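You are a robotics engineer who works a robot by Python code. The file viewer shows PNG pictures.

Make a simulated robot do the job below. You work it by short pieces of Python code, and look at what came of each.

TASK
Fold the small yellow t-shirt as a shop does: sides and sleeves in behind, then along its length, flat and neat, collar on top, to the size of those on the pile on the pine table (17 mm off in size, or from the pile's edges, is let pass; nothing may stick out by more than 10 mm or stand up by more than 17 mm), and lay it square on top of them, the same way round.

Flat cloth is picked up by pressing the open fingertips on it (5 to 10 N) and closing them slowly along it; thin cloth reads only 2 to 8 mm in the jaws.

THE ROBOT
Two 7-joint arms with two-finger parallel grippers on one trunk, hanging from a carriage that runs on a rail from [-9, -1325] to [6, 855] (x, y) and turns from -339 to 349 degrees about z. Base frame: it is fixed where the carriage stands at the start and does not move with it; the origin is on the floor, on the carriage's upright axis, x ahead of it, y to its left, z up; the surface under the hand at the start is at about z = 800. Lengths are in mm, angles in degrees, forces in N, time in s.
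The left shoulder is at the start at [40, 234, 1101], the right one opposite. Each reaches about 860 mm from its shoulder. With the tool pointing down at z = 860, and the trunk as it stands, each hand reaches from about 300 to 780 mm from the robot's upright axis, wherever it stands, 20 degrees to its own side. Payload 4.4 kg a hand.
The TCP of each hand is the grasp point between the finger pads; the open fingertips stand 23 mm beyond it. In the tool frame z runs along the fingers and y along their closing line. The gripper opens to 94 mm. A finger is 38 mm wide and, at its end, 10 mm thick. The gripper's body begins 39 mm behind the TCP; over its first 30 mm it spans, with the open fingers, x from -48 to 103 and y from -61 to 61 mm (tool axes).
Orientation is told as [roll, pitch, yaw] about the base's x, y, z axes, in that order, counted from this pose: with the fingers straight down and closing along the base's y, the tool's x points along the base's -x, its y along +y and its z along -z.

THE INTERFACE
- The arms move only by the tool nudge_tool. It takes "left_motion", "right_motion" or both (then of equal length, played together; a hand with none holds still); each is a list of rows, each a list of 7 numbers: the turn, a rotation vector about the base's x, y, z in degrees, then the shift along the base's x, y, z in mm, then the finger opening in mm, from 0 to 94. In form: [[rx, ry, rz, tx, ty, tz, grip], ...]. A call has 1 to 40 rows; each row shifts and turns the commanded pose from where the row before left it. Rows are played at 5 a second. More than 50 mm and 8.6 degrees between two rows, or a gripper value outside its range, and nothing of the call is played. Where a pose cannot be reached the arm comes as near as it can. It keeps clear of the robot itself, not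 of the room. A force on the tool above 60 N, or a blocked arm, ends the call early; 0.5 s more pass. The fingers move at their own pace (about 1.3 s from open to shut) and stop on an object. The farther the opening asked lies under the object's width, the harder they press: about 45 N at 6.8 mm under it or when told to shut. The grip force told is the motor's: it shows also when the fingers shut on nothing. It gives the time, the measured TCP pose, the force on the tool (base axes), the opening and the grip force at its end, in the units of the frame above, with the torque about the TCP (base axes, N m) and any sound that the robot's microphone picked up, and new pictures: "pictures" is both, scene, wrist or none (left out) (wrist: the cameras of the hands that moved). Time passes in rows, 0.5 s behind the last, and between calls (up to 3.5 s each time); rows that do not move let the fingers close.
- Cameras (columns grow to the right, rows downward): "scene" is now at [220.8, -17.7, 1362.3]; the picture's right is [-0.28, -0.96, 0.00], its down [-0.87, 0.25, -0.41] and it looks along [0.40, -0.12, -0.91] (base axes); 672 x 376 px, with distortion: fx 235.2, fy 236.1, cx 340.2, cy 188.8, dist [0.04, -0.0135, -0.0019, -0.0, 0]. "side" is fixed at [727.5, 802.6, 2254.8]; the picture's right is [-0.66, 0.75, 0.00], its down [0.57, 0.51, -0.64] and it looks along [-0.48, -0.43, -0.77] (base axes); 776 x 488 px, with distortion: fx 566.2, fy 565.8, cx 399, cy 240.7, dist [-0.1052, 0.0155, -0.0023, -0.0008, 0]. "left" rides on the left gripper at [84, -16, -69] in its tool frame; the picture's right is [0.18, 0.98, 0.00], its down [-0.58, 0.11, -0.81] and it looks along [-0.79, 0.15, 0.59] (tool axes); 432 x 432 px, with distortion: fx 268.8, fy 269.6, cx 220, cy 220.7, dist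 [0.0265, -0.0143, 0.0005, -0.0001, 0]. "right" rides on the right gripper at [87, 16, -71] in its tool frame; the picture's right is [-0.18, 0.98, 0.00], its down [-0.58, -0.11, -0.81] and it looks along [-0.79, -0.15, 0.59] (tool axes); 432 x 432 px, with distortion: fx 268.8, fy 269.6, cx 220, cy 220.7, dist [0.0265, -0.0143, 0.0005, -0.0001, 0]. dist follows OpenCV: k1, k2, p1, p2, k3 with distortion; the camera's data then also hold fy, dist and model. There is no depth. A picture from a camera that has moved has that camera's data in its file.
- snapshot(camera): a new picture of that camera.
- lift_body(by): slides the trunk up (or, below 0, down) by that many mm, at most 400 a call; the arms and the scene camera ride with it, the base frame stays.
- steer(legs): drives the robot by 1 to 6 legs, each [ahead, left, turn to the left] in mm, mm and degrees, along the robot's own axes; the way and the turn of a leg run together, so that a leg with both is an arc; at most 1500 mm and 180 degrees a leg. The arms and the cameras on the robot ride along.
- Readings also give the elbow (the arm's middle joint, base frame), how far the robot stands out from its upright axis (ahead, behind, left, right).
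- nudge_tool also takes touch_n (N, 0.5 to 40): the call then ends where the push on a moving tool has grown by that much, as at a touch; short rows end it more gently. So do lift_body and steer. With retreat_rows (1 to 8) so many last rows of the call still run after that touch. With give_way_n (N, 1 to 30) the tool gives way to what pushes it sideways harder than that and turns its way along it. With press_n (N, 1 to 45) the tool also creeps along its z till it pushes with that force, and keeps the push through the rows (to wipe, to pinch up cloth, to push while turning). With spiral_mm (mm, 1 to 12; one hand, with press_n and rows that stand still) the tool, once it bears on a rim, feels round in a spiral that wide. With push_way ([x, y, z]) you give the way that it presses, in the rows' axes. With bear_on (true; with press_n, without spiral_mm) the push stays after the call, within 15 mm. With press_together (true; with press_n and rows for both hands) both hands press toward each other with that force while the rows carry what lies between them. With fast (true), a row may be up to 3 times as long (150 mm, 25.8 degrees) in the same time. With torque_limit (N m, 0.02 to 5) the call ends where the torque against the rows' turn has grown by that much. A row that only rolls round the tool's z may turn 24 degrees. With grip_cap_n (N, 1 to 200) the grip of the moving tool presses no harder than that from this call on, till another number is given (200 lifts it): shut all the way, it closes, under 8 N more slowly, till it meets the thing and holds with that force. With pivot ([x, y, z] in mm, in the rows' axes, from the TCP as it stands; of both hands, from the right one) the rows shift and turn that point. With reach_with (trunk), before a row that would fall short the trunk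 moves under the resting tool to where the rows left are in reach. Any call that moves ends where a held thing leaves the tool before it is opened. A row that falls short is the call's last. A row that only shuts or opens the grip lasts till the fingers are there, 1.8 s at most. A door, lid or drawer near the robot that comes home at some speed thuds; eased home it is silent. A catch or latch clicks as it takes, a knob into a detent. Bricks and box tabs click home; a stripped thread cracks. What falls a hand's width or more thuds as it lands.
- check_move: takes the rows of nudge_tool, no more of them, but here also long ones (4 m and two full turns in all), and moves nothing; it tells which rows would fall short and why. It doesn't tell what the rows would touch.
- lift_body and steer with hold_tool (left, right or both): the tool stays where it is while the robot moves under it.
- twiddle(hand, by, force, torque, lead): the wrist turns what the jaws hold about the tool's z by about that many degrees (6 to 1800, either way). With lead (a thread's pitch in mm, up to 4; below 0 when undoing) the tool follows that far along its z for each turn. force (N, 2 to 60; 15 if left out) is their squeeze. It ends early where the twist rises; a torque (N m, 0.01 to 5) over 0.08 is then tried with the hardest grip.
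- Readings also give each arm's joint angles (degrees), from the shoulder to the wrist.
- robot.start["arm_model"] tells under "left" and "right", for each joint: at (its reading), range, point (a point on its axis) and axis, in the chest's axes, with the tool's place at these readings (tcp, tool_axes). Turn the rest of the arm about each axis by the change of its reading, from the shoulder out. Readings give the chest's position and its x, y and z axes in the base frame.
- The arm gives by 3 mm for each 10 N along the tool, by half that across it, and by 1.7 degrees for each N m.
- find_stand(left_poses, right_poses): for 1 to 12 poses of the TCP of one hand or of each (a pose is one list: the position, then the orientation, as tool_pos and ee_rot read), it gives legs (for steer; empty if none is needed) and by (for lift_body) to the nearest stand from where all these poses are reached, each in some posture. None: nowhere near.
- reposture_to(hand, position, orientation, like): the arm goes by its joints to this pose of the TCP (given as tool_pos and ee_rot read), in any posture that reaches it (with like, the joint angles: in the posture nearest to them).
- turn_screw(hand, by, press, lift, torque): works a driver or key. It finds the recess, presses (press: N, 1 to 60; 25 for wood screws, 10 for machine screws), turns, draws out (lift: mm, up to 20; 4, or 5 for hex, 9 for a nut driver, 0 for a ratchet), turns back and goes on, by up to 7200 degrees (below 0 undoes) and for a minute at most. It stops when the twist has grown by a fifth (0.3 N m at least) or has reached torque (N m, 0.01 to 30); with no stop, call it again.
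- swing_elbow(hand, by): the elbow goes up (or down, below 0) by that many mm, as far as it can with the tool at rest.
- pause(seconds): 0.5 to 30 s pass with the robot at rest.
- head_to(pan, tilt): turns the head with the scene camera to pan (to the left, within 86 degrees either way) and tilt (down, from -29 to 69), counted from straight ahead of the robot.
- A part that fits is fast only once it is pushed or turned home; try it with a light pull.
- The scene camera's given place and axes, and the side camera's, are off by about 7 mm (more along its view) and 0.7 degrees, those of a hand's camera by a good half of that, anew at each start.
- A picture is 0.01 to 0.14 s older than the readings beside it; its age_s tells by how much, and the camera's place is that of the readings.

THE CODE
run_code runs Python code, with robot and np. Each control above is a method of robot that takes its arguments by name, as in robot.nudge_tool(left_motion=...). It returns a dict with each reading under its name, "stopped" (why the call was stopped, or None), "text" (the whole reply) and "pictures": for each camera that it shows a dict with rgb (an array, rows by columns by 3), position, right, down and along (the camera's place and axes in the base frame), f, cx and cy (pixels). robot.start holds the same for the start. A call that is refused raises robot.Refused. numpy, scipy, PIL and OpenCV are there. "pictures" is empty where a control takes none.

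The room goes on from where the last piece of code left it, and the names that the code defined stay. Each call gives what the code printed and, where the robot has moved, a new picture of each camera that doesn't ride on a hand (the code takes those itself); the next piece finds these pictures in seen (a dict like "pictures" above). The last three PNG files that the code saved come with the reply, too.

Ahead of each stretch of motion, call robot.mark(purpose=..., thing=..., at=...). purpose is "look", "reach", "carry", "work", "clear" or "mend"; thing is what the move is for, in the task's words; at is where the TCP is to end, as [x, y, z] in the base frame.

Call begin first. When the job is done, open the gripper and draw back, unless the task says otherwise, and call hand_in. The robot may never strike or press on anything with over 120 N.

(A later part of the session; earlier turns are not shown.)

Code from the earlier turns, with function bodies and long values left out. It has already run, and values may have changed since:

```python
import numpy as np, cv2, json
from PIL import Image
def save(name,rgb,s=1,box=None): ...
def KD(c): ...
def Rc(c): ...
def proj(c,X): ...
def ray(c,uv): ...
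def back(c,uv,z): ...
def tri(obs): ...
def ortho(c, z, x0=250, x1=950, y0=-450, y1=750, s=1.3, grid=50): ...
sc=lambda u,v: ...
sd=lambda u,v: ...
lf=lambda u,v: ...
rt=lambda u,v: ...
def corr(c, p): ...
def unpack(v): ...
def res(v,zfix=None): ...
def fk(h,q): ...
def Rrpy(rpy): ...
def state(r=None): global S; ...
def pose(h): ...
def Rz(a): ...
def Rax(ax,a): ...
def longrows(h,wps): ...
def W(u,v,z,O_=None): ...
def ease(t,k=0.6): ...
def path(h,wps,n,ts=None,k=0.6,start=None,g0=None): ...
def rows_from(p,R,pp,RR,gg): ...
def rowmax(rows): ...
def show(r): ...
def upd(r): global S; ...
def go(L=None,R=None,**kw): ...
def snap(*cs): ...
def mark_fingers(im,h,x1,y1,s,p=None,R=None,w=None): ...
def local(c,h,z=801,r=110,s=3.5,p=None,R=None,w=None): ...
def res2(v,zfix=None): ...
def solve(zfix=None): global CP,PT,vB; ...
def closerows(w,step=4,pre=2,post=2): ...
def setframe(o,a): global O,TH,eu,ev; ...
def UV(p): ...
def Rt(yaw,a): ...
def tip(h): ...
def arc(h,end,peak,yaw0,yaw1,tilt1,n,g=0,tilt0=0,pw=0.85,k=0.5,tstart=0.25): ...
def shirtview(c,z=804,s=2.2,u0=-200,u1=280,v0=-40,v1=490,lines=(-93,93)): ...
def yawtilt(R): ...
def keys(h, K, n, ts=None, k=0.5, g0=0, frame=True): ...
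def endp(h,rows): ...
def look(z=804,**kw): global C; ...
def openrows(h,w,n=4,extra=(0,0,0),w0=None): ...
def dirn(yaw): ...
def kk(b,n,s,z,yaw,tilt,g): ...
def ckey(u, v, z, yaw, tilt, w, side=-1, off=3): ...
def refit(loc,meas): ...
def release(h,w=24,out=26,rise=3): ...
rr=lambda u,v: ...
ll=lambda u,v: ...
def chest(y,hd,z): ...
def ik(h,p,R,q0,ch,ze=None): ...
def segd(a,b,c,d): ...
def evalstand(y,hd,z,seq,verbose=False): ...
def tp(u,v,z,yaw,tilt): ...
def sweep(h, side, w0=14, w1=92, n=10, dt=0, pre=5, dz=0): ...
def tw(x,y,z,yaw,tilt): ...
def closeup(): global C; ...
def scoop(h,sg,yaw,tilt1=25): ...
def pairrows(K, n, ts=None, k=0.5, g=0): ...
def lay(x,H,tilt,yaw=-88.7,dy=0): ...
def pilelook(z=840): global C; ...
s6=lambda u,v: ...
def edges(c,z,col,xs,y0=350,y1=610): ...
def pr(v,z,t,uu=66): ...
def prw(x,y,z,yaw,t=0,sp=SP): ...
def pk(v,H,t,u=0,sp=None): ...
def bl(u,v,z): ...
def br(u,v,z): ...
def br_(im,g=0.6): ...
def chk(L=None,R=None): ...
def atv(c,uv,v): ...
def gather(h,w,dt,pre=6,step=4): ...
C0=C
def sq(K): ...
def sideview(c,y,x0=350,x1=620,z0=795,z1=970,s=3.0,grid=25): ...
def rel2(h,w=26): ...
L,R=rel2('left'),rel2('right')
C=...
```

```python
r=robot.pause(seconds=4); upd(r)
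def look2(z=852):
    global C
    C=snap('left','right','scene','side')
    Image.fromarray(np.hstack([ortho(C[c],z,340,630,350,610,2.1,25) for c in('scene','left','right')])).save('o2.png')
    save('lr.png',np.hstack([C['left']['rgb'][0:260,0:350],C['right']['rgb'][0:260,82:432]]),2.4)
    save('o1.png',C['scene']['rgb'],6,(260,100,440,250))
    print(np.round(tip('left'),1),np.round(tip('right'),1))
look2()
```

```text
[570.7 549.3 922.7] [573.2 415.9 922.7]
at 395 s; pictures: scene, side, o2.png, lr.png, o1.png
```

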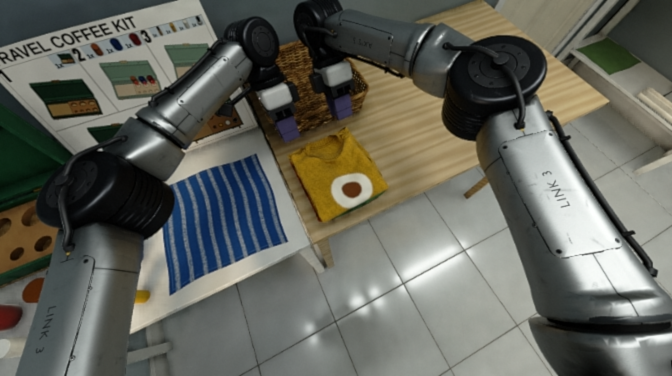

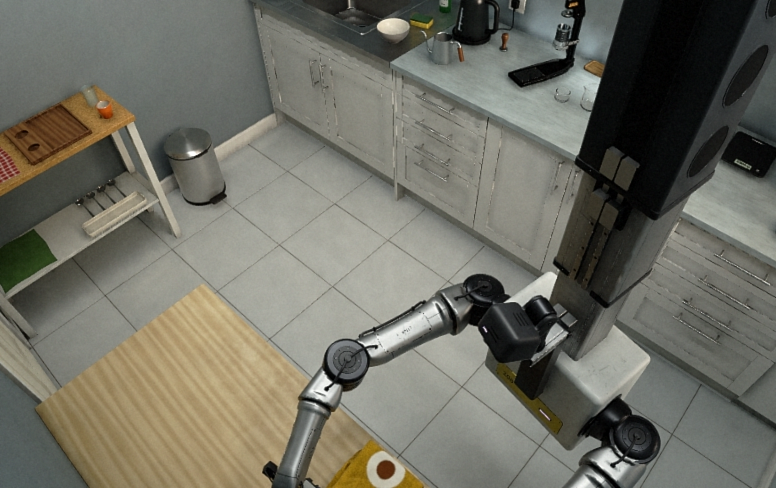

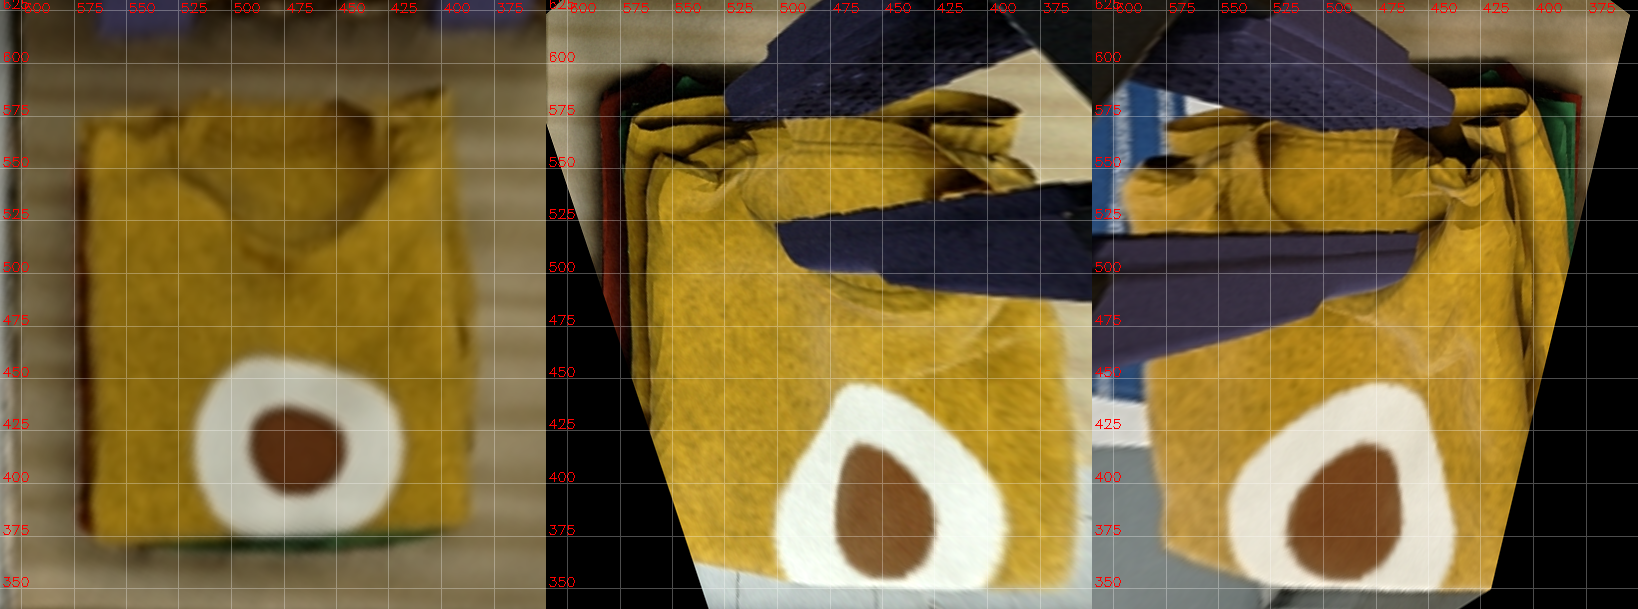

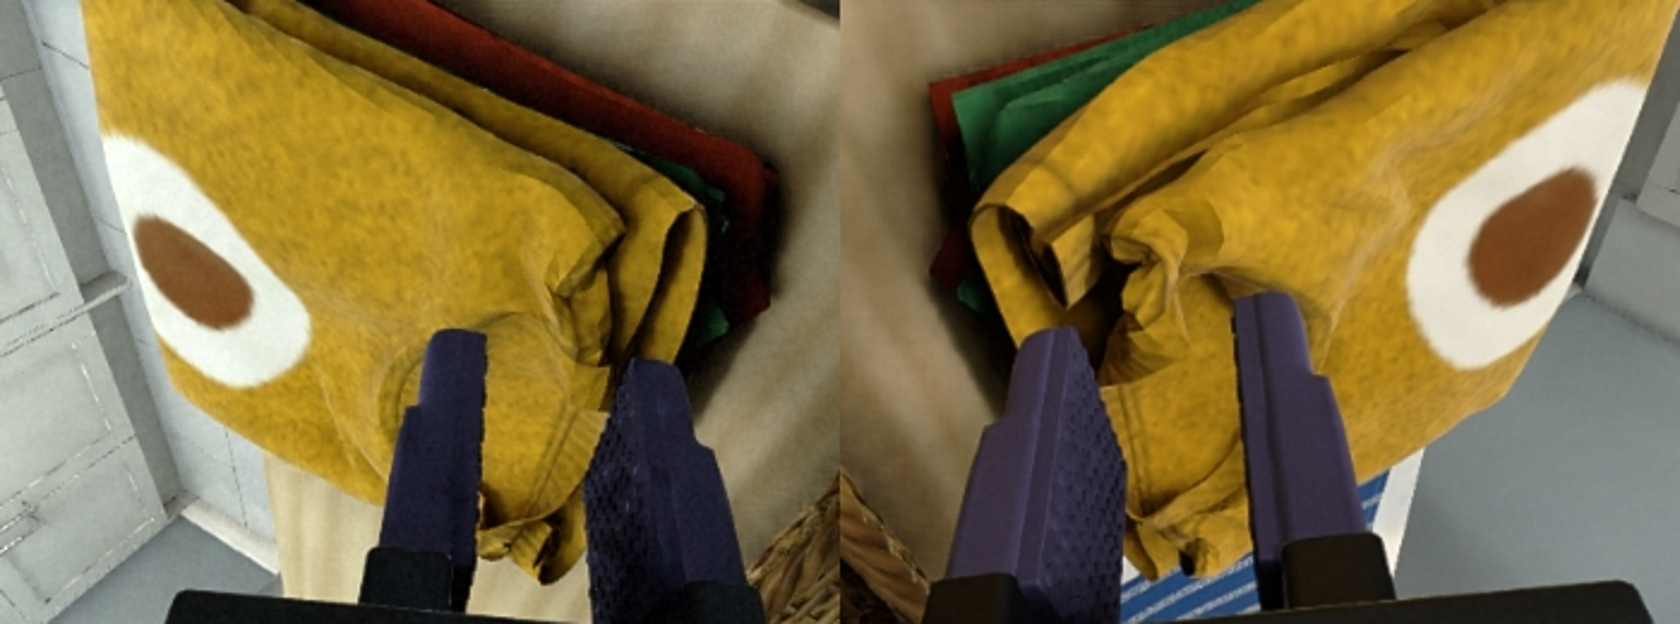

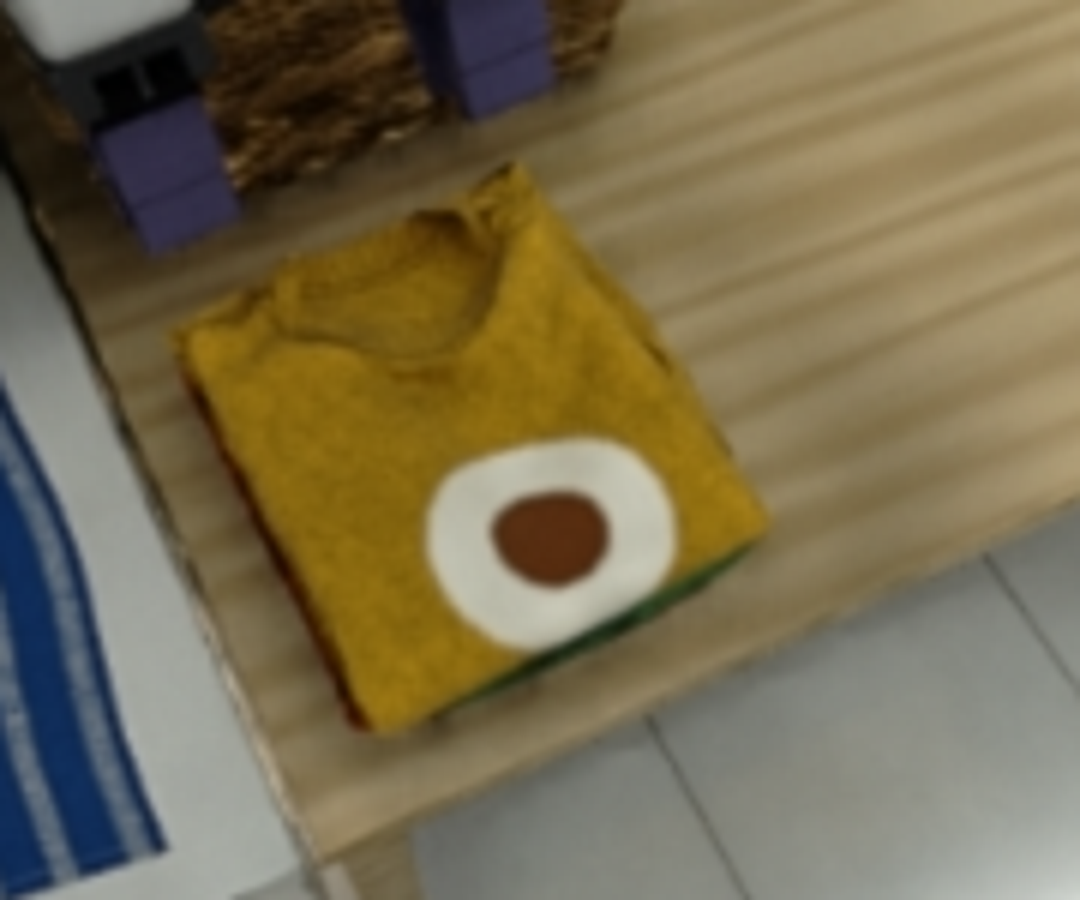

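```python
from scipy.ndimage import gaussian_filter as gf
def multi(cams,n=4):
    out={}
    acc={c:[] for c in cams}
    for i in range(n):
        P=snap(*cams)
        for c in cams: acc[c].append(P[c]['rgb'].astype(np.float32))
    for c in cams:
        out[c]=dict(P[c]); out[c]['rgb']=np.mean(acc[c],0)
    return out
def hmap(c1,c2,zs=np.arange(825,895,1.0),x0=360,x1=610,y0=370,y1=590,s=1.5,win=5,lo=0.8,hi=3.5):
    sc=[]
    for z in zs:
        F=[]
        for c in(c1,c2):
            im=ortho(c,z,x0,x1,y0,y1,s,0).astype(np.float32)
            g=np.log(im[...,0]*0.5+im[...,1]*0.5+8)
            g=gf(g,lo*s)-gf(g,hi*s)
            g=np.tanh(g/0.04)
            F.append(g)
        a,b=F
        sc.append(gf(a*b,win*s)/np.sqrt(gf(a*a,win*s)*gf(b*b,win*s)+1e-4))
    sc=gf(np.array(sc),(0.8,0,0))
    return zs[sc.argmax(0)],sc.max(0)
def showh(Z,Q,x0=360,x1=610,y0=370,y1=590,s=1.5,thr=0.35,name='h.png',zlo=835,zhi=885):
    im=cv2.applyColorMap(np.clip((Z-zlo)/(zhi-zlo)*255,0,255).astype(np.uint8),cv2.COLORMAP_JET)[...,::-1].copy()
    im[Q<thr]=40
    im=cv2.resize(im,None,fx=2.5,fy=2.5,interpolation=cv2.INTER_NEAREST)
    for x in range(380,x1,20):
        cv2.putText(im,str(x),(0,int((x1-x)*s*2.5)),0,0.45,(255,0,255),1)
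        for y in range(390,y1-10,20):
            i,j=int((x1-x)*s),int((y1-y)*s)
            if Q[i,j]>thr: cv2.putText(im,str(int(Z[i,j]-800)),(int(j*2.5)-8,int(i*2.5)+5),0,0.5,(0,0,0),2)
    for y in range(390,y1-10,20): cv2.putText(im,str(y),(int((y1-y)*s*2.5)-12,12),0,0.45,(255,0,255),1)
    Image.fromarray(im).save(name)
M=multi(('left','right'),4)
Z,Q=hmap(M['left'],M['right'])
showh(Z,Q)
print(M['left']['position'],M['right']['position'])
```

```text
code127:17: RuntimeWarning: invalid value encountered in log
  g=np.log(im[...,0]*0.5+im[...,1]*0.5+8)
[ 596.68609754  643.59817042 1018.30483738] [ 606.12082741  334.36720565 1011.23121533]
at 395 s; pictures: h.png
```

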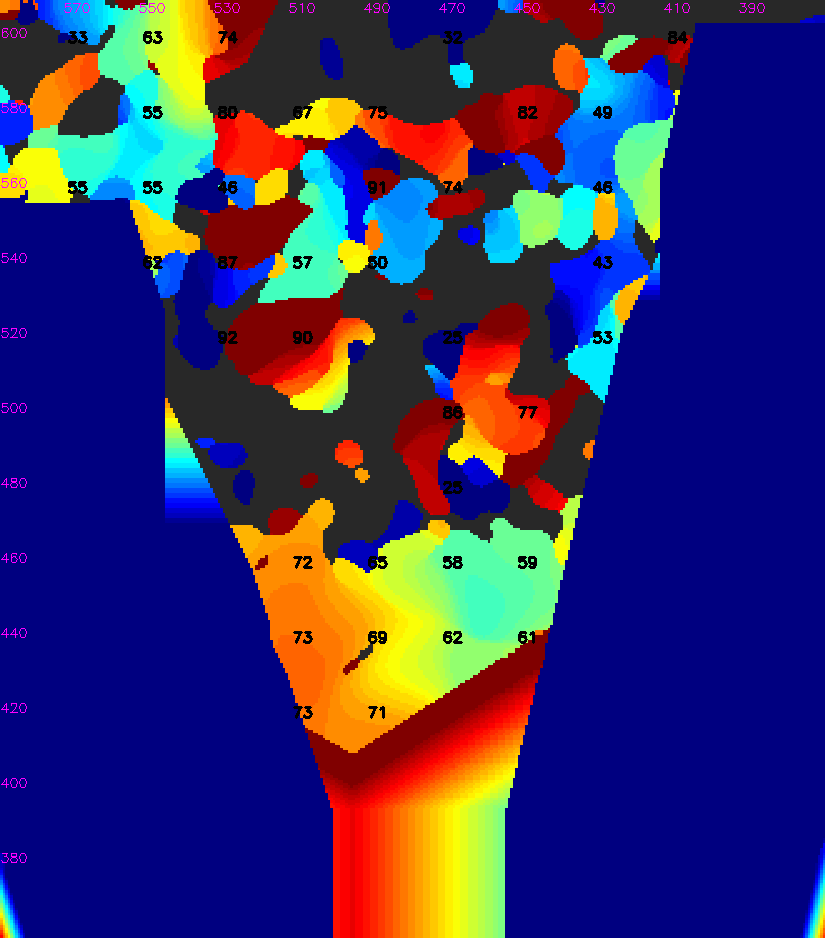

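```python
def hmap(c1,c2,zs=np.arange(825,895,1.0),x0=360,x1=610,y0=370,y1=590,s=1.5,win=5,lo=0.8,hi=3.5):
    sc=[]
    for z in zs:
        F=[]
        for c in(c1,c2):
            im=np.clip(ortho(c,z,x0,x1,y0,y1,s,0).astype(np.float32),0,255)
            m=((im[...,0]>im[...,2]*1.02+4)|(im.min(2)>150)).astype(np.float32)
            m=cv2.erode(m,np.ones((5,5),np.uint8))
            g=np.log(im[...,0]*0.5+im[...,1]*0.5+8)
            g=gf(g*m,lo*s)/(gf(m,lo*s)+1e-4)-gf(g*m,hi*s)/(gf(m,hi*s)+1e-4)
            F.append((np.tanh(g/0.03)*m,m))
        (a,ma),(b,mb)=F; mm=ma*mb
        sc.append(gf(a*b,win*s)/np.sqrt(gf(a*a*mm,win*s)*gf(b*b*mm,win*s)+1e-3)*np.clip(gf(mm,win*s)*1.6,0,1))
    sc=gf(np.array(sc),(0.8,0,0))
    return zs[sc.argmax(0)],sc.max(0)
Z,Q=hmap(M['left'],M['right'],win=6)
showh(Z,Q,thr=0.3)
Image.fromarray(np.hstack([np.clip(ortho(M[c],865,360,610,370,590,3.6,0),0,255).astype(np.uint8) for c in('left','right')])).save('o2.png')
```

```text
at 395 s; pictures: h.png, o2.png
```

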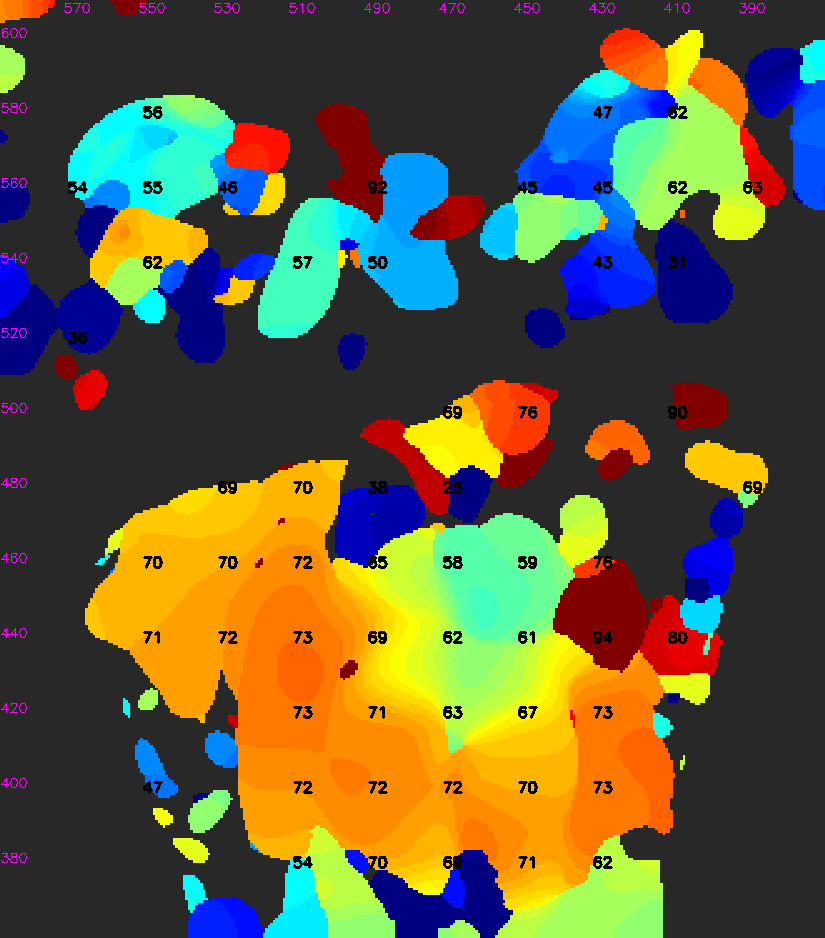

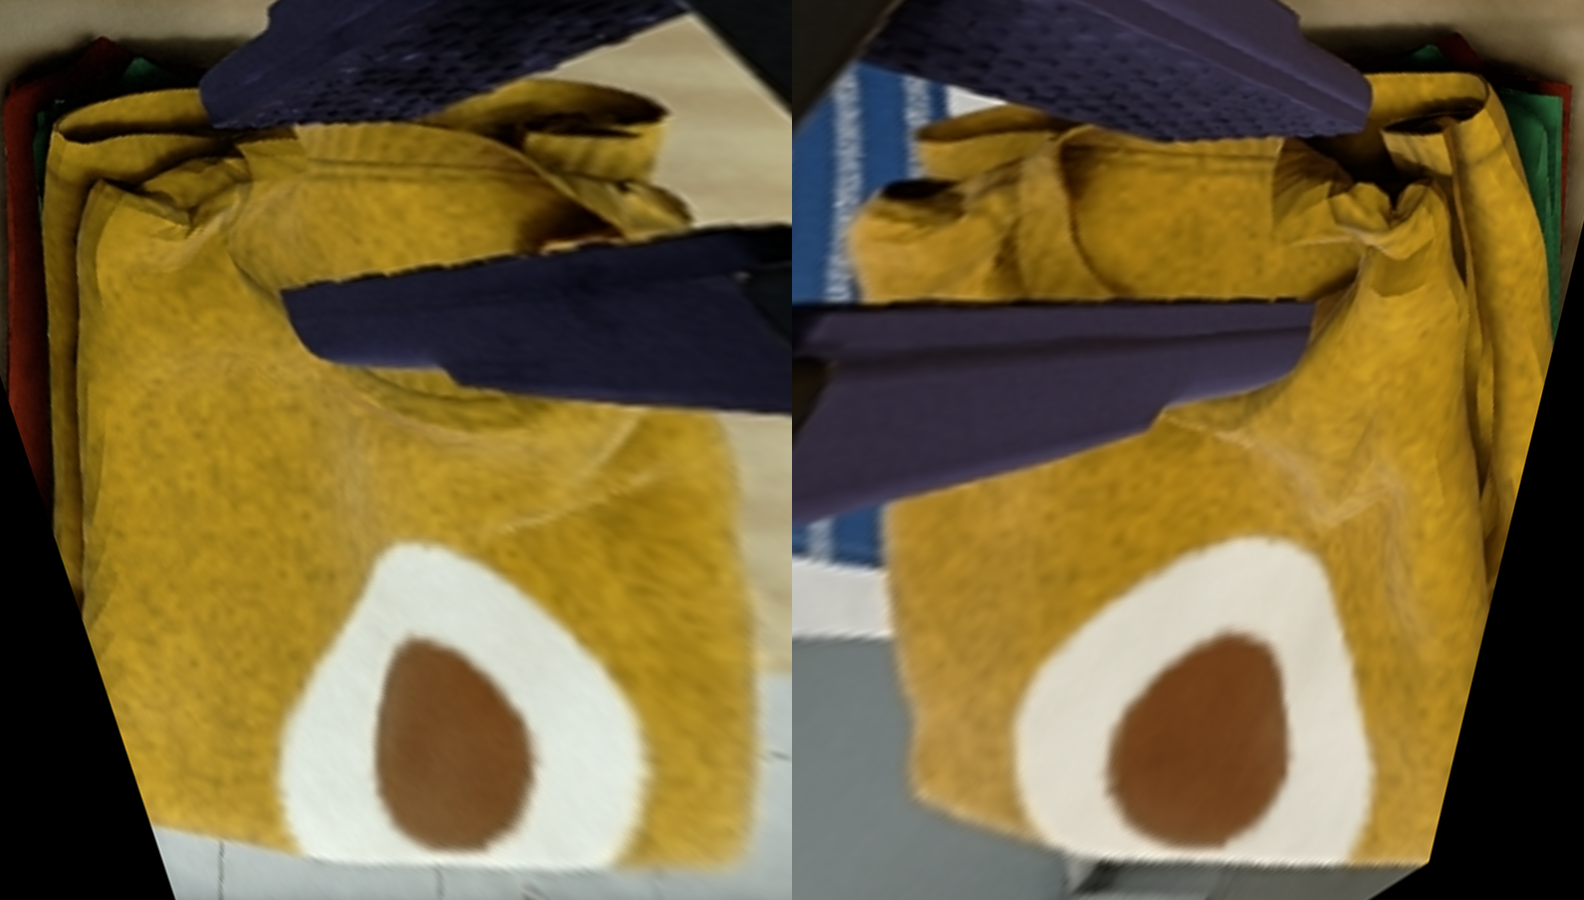

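```python
def hmapg(c1,c2,zs=np.arange(815,865,1.0),x0=360,x1=610,y0=370,y1=590,s=1.5,win=8,lo=1.0,hi=5):
    sc=[]
    for z in zs:
        F=[]
        for c in(c1,c2):
            im=np.clip(ortho(c,z,x0,x1,y0,y1,s,0).astype(np.float32),0,255)
            m=((im[...,1]>im[...,0]*1.25)).astype(np.float32)
            m=cv2.erode(m,np.ones((5,5),np.uint8))
            g=np.log(im[...,1]+8)
            g=gf(g*m,lo*s)/(gf(m,lo*s)+1e-4)-gf(g*m,hi*s)/(gf(m,hi*s)+1e-4)
            F.append((np.tanh(g/0.03)*m,m))
        (a,ma),(b,mb)=F; mm=ma*mb
        sc.append(gf(a*b,win*s)/np.sqrt(gf(a*a*mm,win*s)*gf(b*b*mm,win*s)+1e-3)*np.clip(gf(mm,win*s)*1.6,0,1))
    sc=gf(np.array(sc),(0.8,0,0))
    return zs[sc.argmax(0)],sc.max(0)
Zg,Qg=hmapg(C0['left'],C0['right'])
showh(Zg,Qg,thr=0.3,zlo=815,zhi=865)
```

```text
at 395 s; pictures: h.png
```

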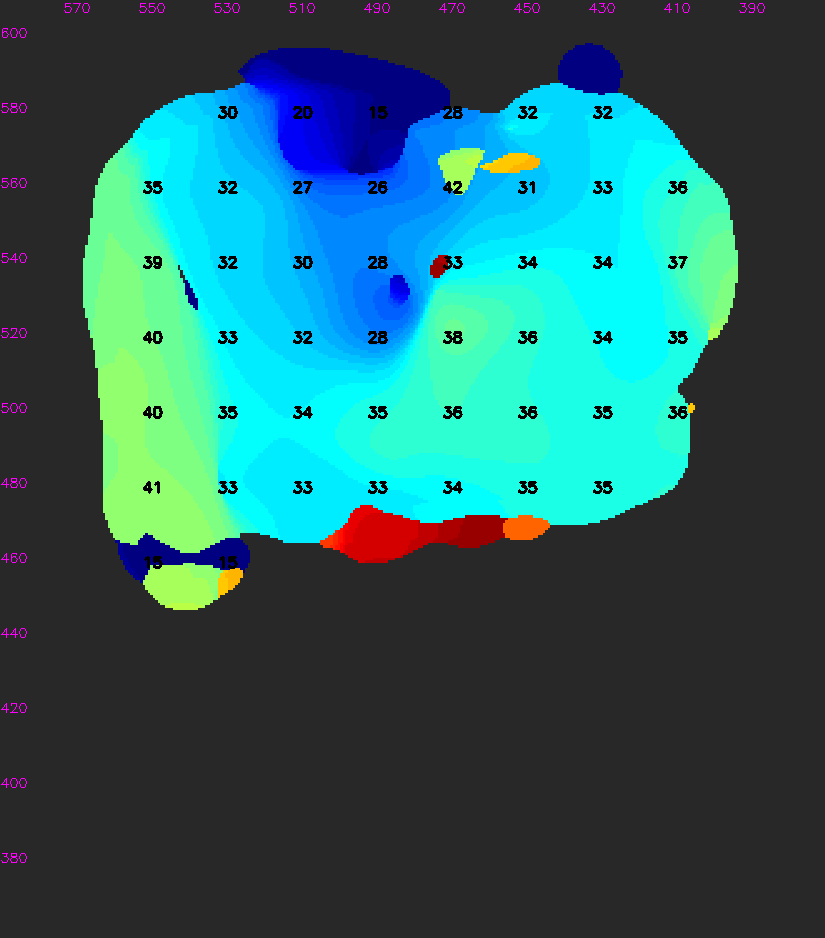

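```python
setframe((0,0),0)
robot.mark(purpose="work",thing="smooth the yellow t-shirt's shoulders flat",at=[550,546,880])
kl=ckey(511,546,862,-88.7,-4,14,-1); kr=ckey(514,420,863,91.3,4,14,1)
L=keys('left',[(535,547,905,-88.7,4,14),(kl[0],kl[1],885)+kl[3:],kl],11,ts=np.array([5,8,11.]),g0=26)
R=keys('right',[(538,418,905,91.3,-4,14),(kr[0],kr[1],886)+kr[3:],kr],11,ts=np.array([5,8,11.]),g0=26)
if chk(L,R):
    r=go(L,R)
    print(np.round(tip('left'),1),np.round(tip('right'),1))
    C=snap('left','right')
    save('lr0.png',np.hstack([C['left']['rgb'][0:260,0:350],C['right']['rgb'][0:260,82:432]]),2.4)
```

```text
L (np.float64(5.3), np.float64(12.0))
R (np.float64(5.3), np.float64(11.9))
every row is in reach
stopped: None t 397.9
left [519.6, 546.0, 886.2] [4.0, 0.0, -88.7] F [0.9, 0.3, 1.4] w 13.9 gf 0.0 q [84.9, 14.2, -91.6, 90.5, 81.0, -87.1, -0.8] elb [464.0, 869.0, 1067.0]
right [522.1, 420.0, 886.6] [-3.9, -0.2, 91.2] F [0.1, 0.0, 2.2] w 13.9 gf 0.0 q [98.2, 30.9, -110.2, 96.2, -87.5, 70.8, 141.7] elb [294.0, 192.0, 1138.0]
chest [4.9, 658.6, 1100.6] [8.5, 658.1, -11.4]
[521.2 546.  863.3] [523.7 420.1 863.7]
at 398 s; pictures: scene, side, lr0.png
```

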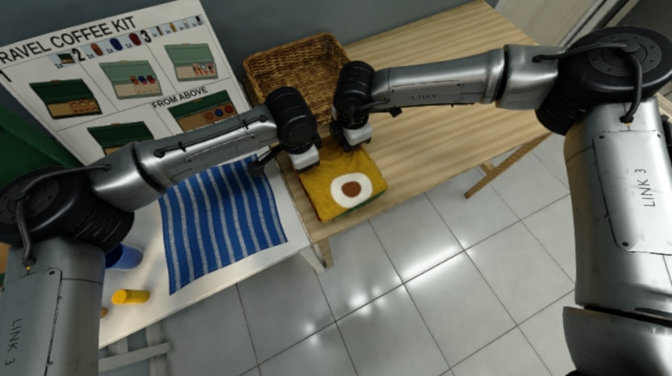

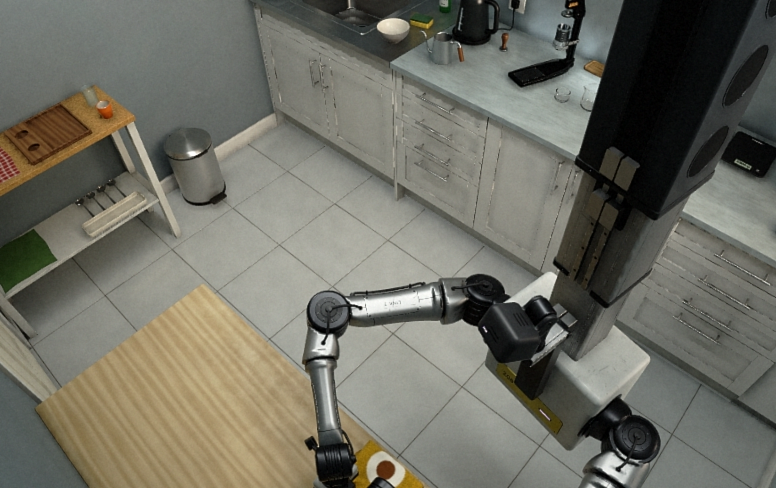

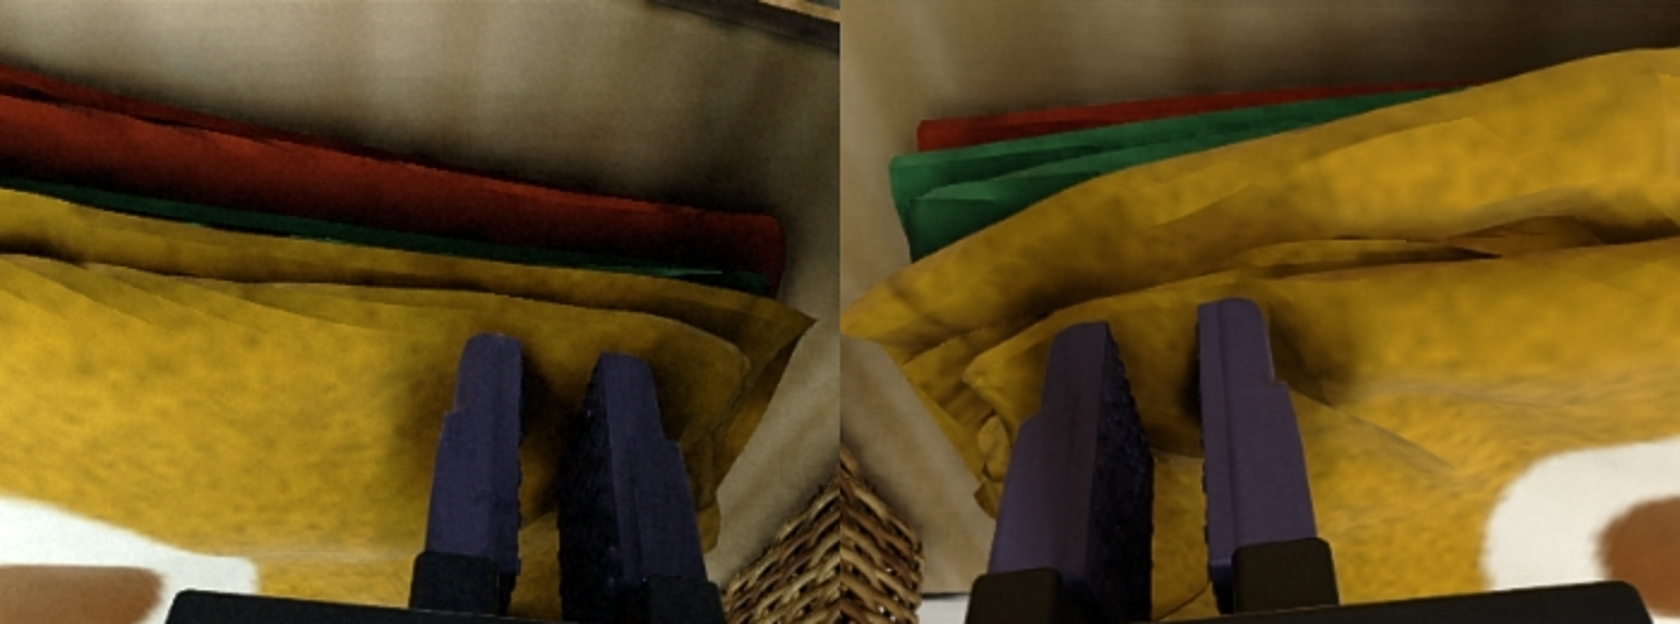

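```python
L=sweep('left',-1,14,74,9,pre=4); R=sweep('right',1,14,74,9,pre=4)
if chk(L,R):
    r=go(L,R,press_n=4)
    print(np.round(tip('left'),1),np.round(tip('right'),1))
    C=snap('left','right')
    save('lr0.png',np.hstack([C['left']['rgb'][0:260,0:432],C['right']['rgb'][0:260,0:432]]),2)
```

```text
L (np.float64(0.0), np.float64(3.3))
R (np.float64(0.0), np.float64(3.3))
every row is in reach
stopped: None t 406.9
left [549.3, 547.2, 878.9] [3.7, -0.1, -88.9] F [-0.8, 0.2, 3.0] w 74.1 gf 0.7 q [84.1, 13.5, -91.3, 84.2, 80.9, -86.2, -6.6] elb [463.0, 865.0, 1062.0]
right [552.3, 421.1, 878.0] [-3.6, -0.2, 91.2] F [-1.1, 0.4, 2.2] w 73.5 gf 0.6 q [96.2, 27.5, -109.4, 88.2, -86.3, 71.2, 137.2] elb [308.0, 210.0, 1128.0]
chest [4.7, 658.6, 1100.5] [8.5, 658.1, -11.4]
[550.8 547.2 855.9] [553.7 421.2 855. ]
at 407 s; pictures: scene, side, lr0.png
```

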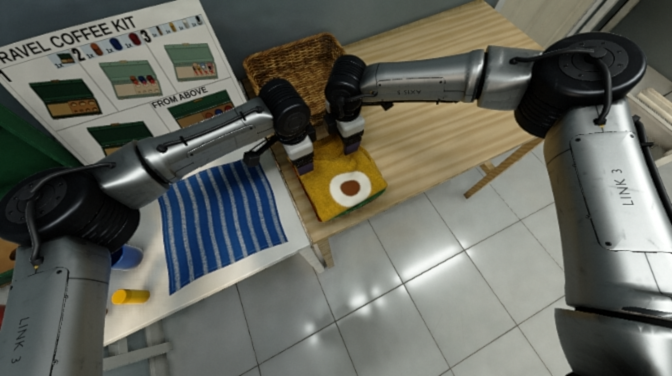

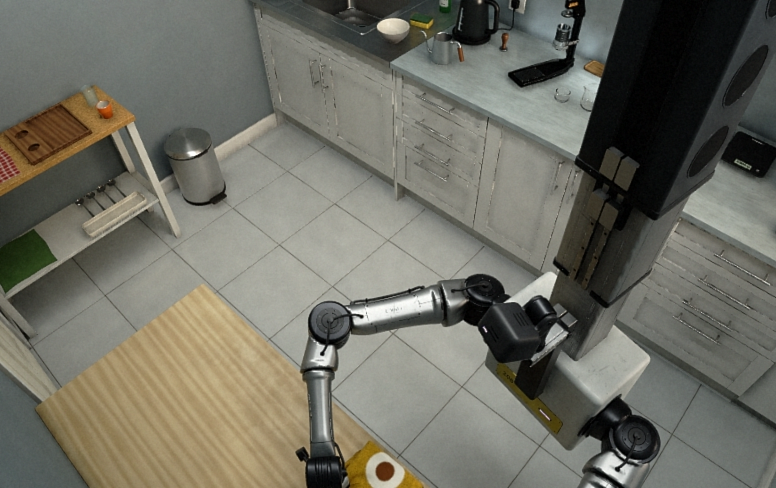

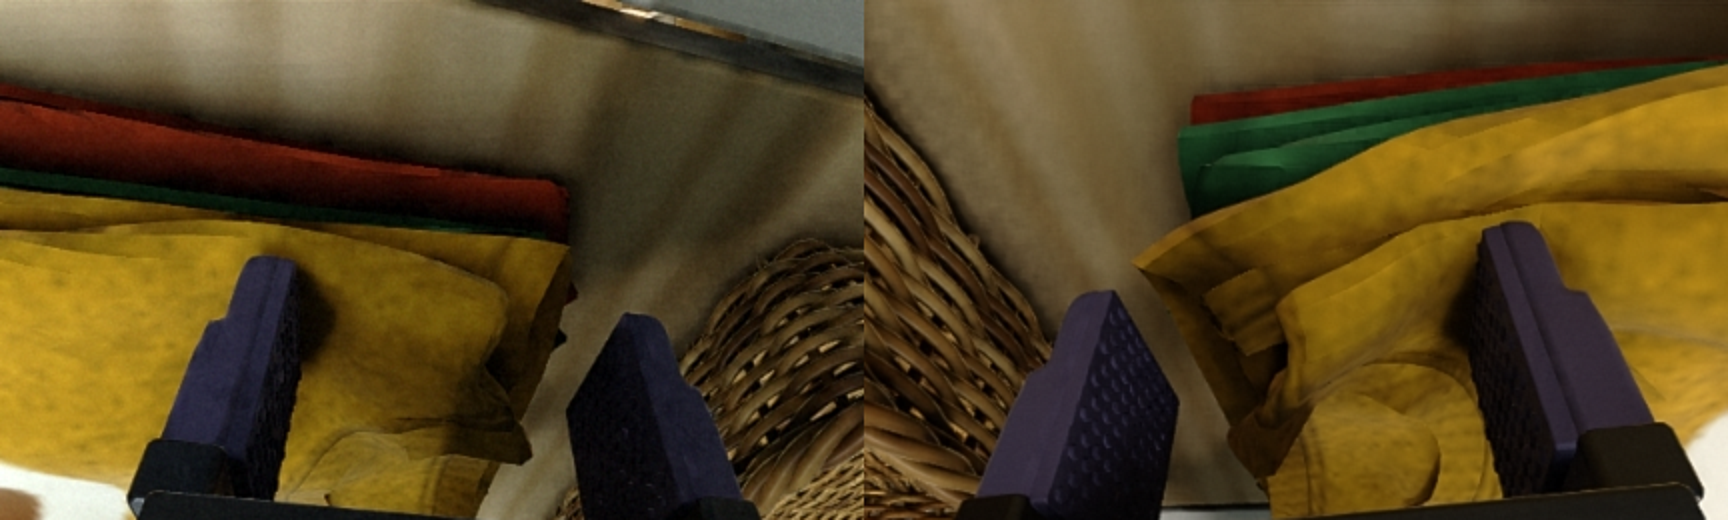

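```python
robot.mark(purpose="reach",thing="puffy side folds of the yellow t-shirt",at=[470,546,950])
tl,tr=tip('left'),tip('right')
L=keys('left',[(tl[0]-2,547,888,-88.7,-3,74),(500,547,930,-88.7,0,70)],8,ts=np.array([3.5,8.]),g0=74)
R=keys('right',[(tr[0]-2,421,888,91.3,3,74),(503,414,930,91.3,0,70)],8,ts=np.array([3.5,8.]),g0=74)
if chk(L,R):
    r=go(L,R)
    M=multi(('left','right'),4)
    Z,Q=hmap(M['left'],M['right'],win=6)
    showh(Z,Q,thr=0.3)
    Image.fromarray(np.hstack([np.clip(ortho(M[c],862,360,610,370,590,3.6,25),0,255).astype(np.uint8) for c in('left','right')])).save('o2.png')
    save('lr.png',np.hstack([M['left']['rgb'][0:260],M['right']['rgb'][0:260]]).astype(np.uint8),2)
```

```text
L (np.float64(0.8), np.float64(17.3))
R (np.float64(0.8), np.float64(17.4))
every row is in reach
stopped: None t 409.7
left [500.4, 547.1, 952.1] [0.3, 0.2, -88.4] F [1.6, -1.5, 0.2] w 71.0 gf 0.1 q [89.3, 14.6, -86.9, 92.9, 89.1, -93.1, 1.1] elb [466.0, 871.0, 1098.0]
right [503.8, 413.8, 952.4] [-0.2, 0.2, 91.2] F [0.1, -0.3, -0.7] w 70.7 gf 0.2 q [103.5, 33.2, -106.7, 98.7, -80.4, 79.4, 140.5] elb [280.0, 182.0, 1169.0]
chest [5.0, 658.7, 1100.4] [8.5, 658.1, -11.4]
at 410 s; pictures: scene, side, h.png, o2.png, lr.png
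```

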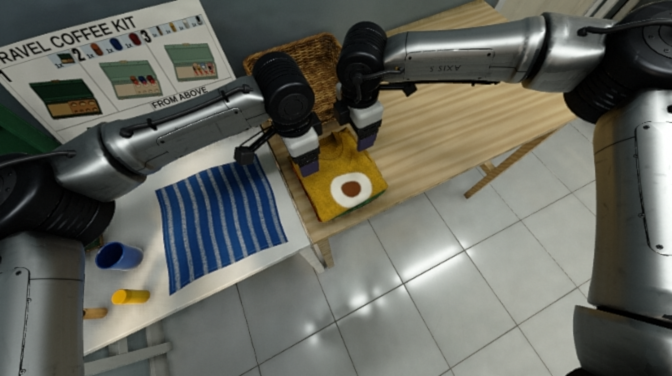

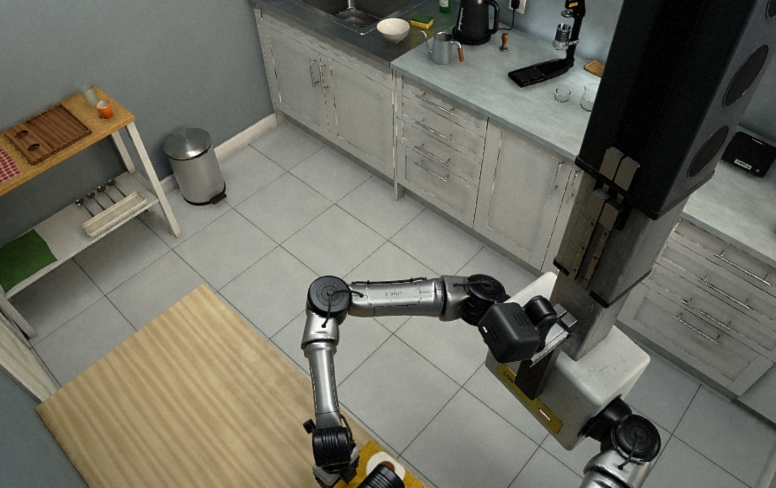

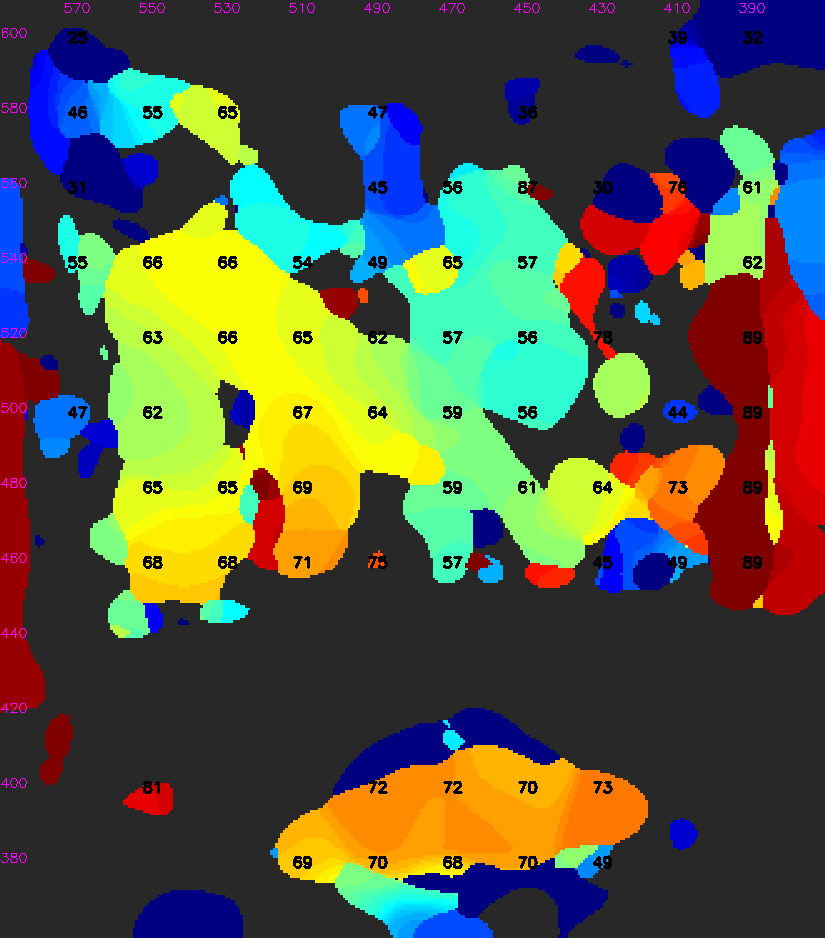

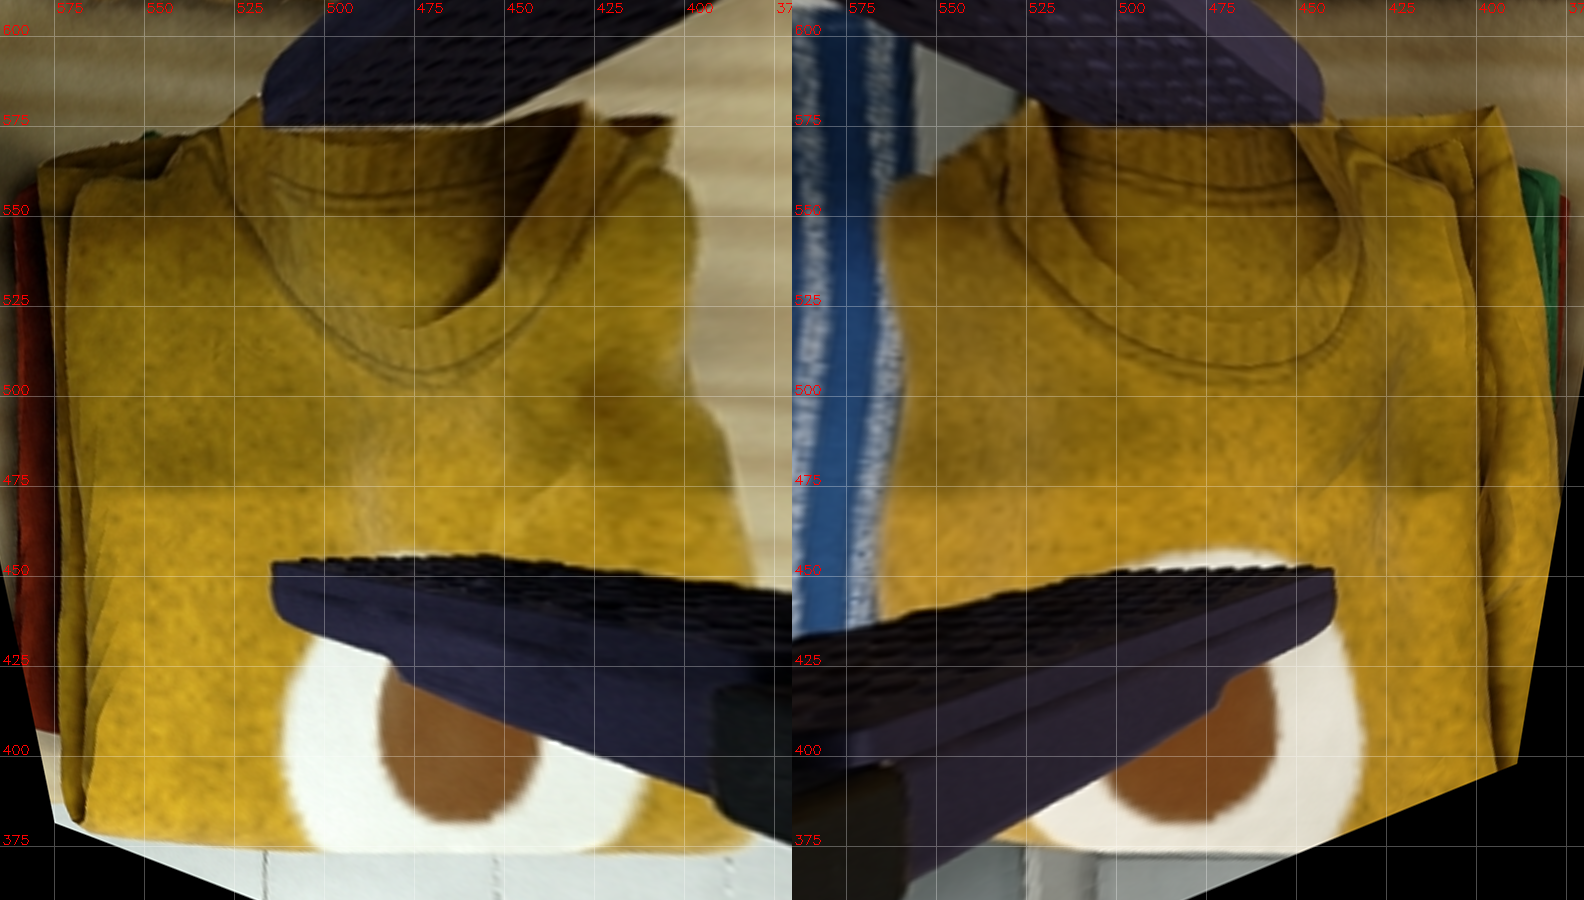

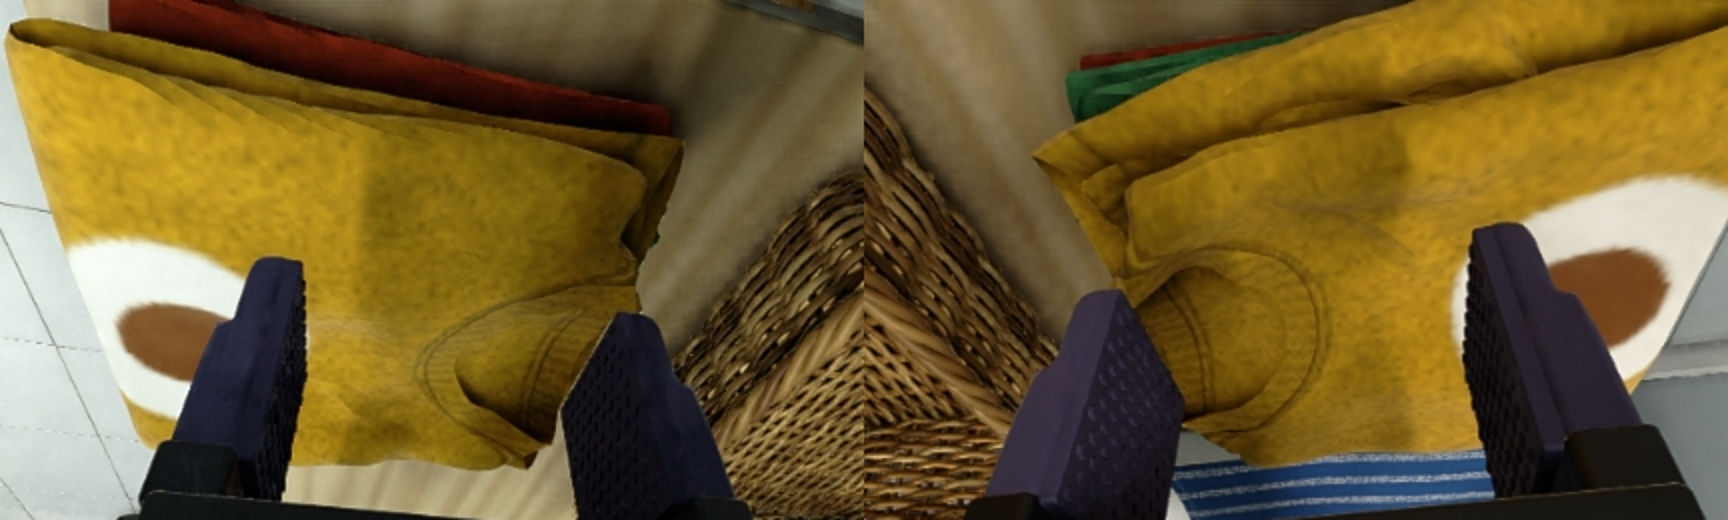

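```python
robot.mark(purpose="work",thing="pat the yellow t-shirt's side folds flat",at=[430,543,878])
L=keys('left',[(436,544,900,-88.7,0,46),(428,543,866,-88.7,0,46)],9,ts=np.array([5,9.]),g0=70)
R=keys('right',[(439,413,902,91.3,0,46),(431,412,868,91.3,0,46)],9,ts=np.array([5,9.]),g0=70)
if chk(L,R):
    r=go(L,R)
    hold=[[0,0,0,0,0,0,46]]*3
    r=go(hold,hold,press_n=7)
    print(np.round(tip('left'),1),np.round(tip('right'),1))
    C=snap('left','right')
    save('lr0.png',np.hstack([C['left']['rgb'][0:260,0:432],C['right']['rgb'][0:260,0:432]]),2)
```

```text
L (np.float64(0.2), np.float64(17.6))
R (np.float64(0.2), np.float64(17.5))
every row is in reach
stopped: None t 412.3
left [428.5, 542.5, 888.7] [0.0, 0.1, -88.8] F [-0.8, -0.9, 0.1] w 43.1 gf 0.0 q [83.2, 13.9, -90.5, 104.1, 83.1, -89.6, 12.7] elb [463.0, 867.0, 1057.0]
right [430.5, 412.1, 890.8] [0.0, -0.3, 91.3] F [0.6, -1.2, 1.2] w 44.6 gf 0.0 q [100.2, 39.4, -111.1, 114.2, -88.5, 73.2, 150.5] elb [256.0, 150.0, 1144.0]
chest [4.9, 658.7, 1100.9] [8.5, 658.1, -11.4]
stopped: None t 413.2
left [428.2, 542.4, 881.8] [-0.1, 0.1, -88.8] F [-0.6, -1.6, 0.5] w 46.2 gf 0.1 q [82.6, 13.9, -90.9, 104.0, 82.5, -89.2, 12.6] elb [462.0, 867.0, 1053.0]
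right [430.7, 411.8, 887.5] [0.0, -0.3, 91.3] F [1.5, 0.1, 2.6] w 44.6 gf 0.0 q [99.9, 39.4, -111.2, 114.1, -88.9, 73.0, 150.6] elb [256.0, 151.0, 1142.0]
chest [5.0, 658.6, 1100.9] [8.5, 658.1, -11.4]
[428.2 542.4 858.8] [430.7 411.9 864.5]
at 413 s; pictures: scene, side, lr0.png
```

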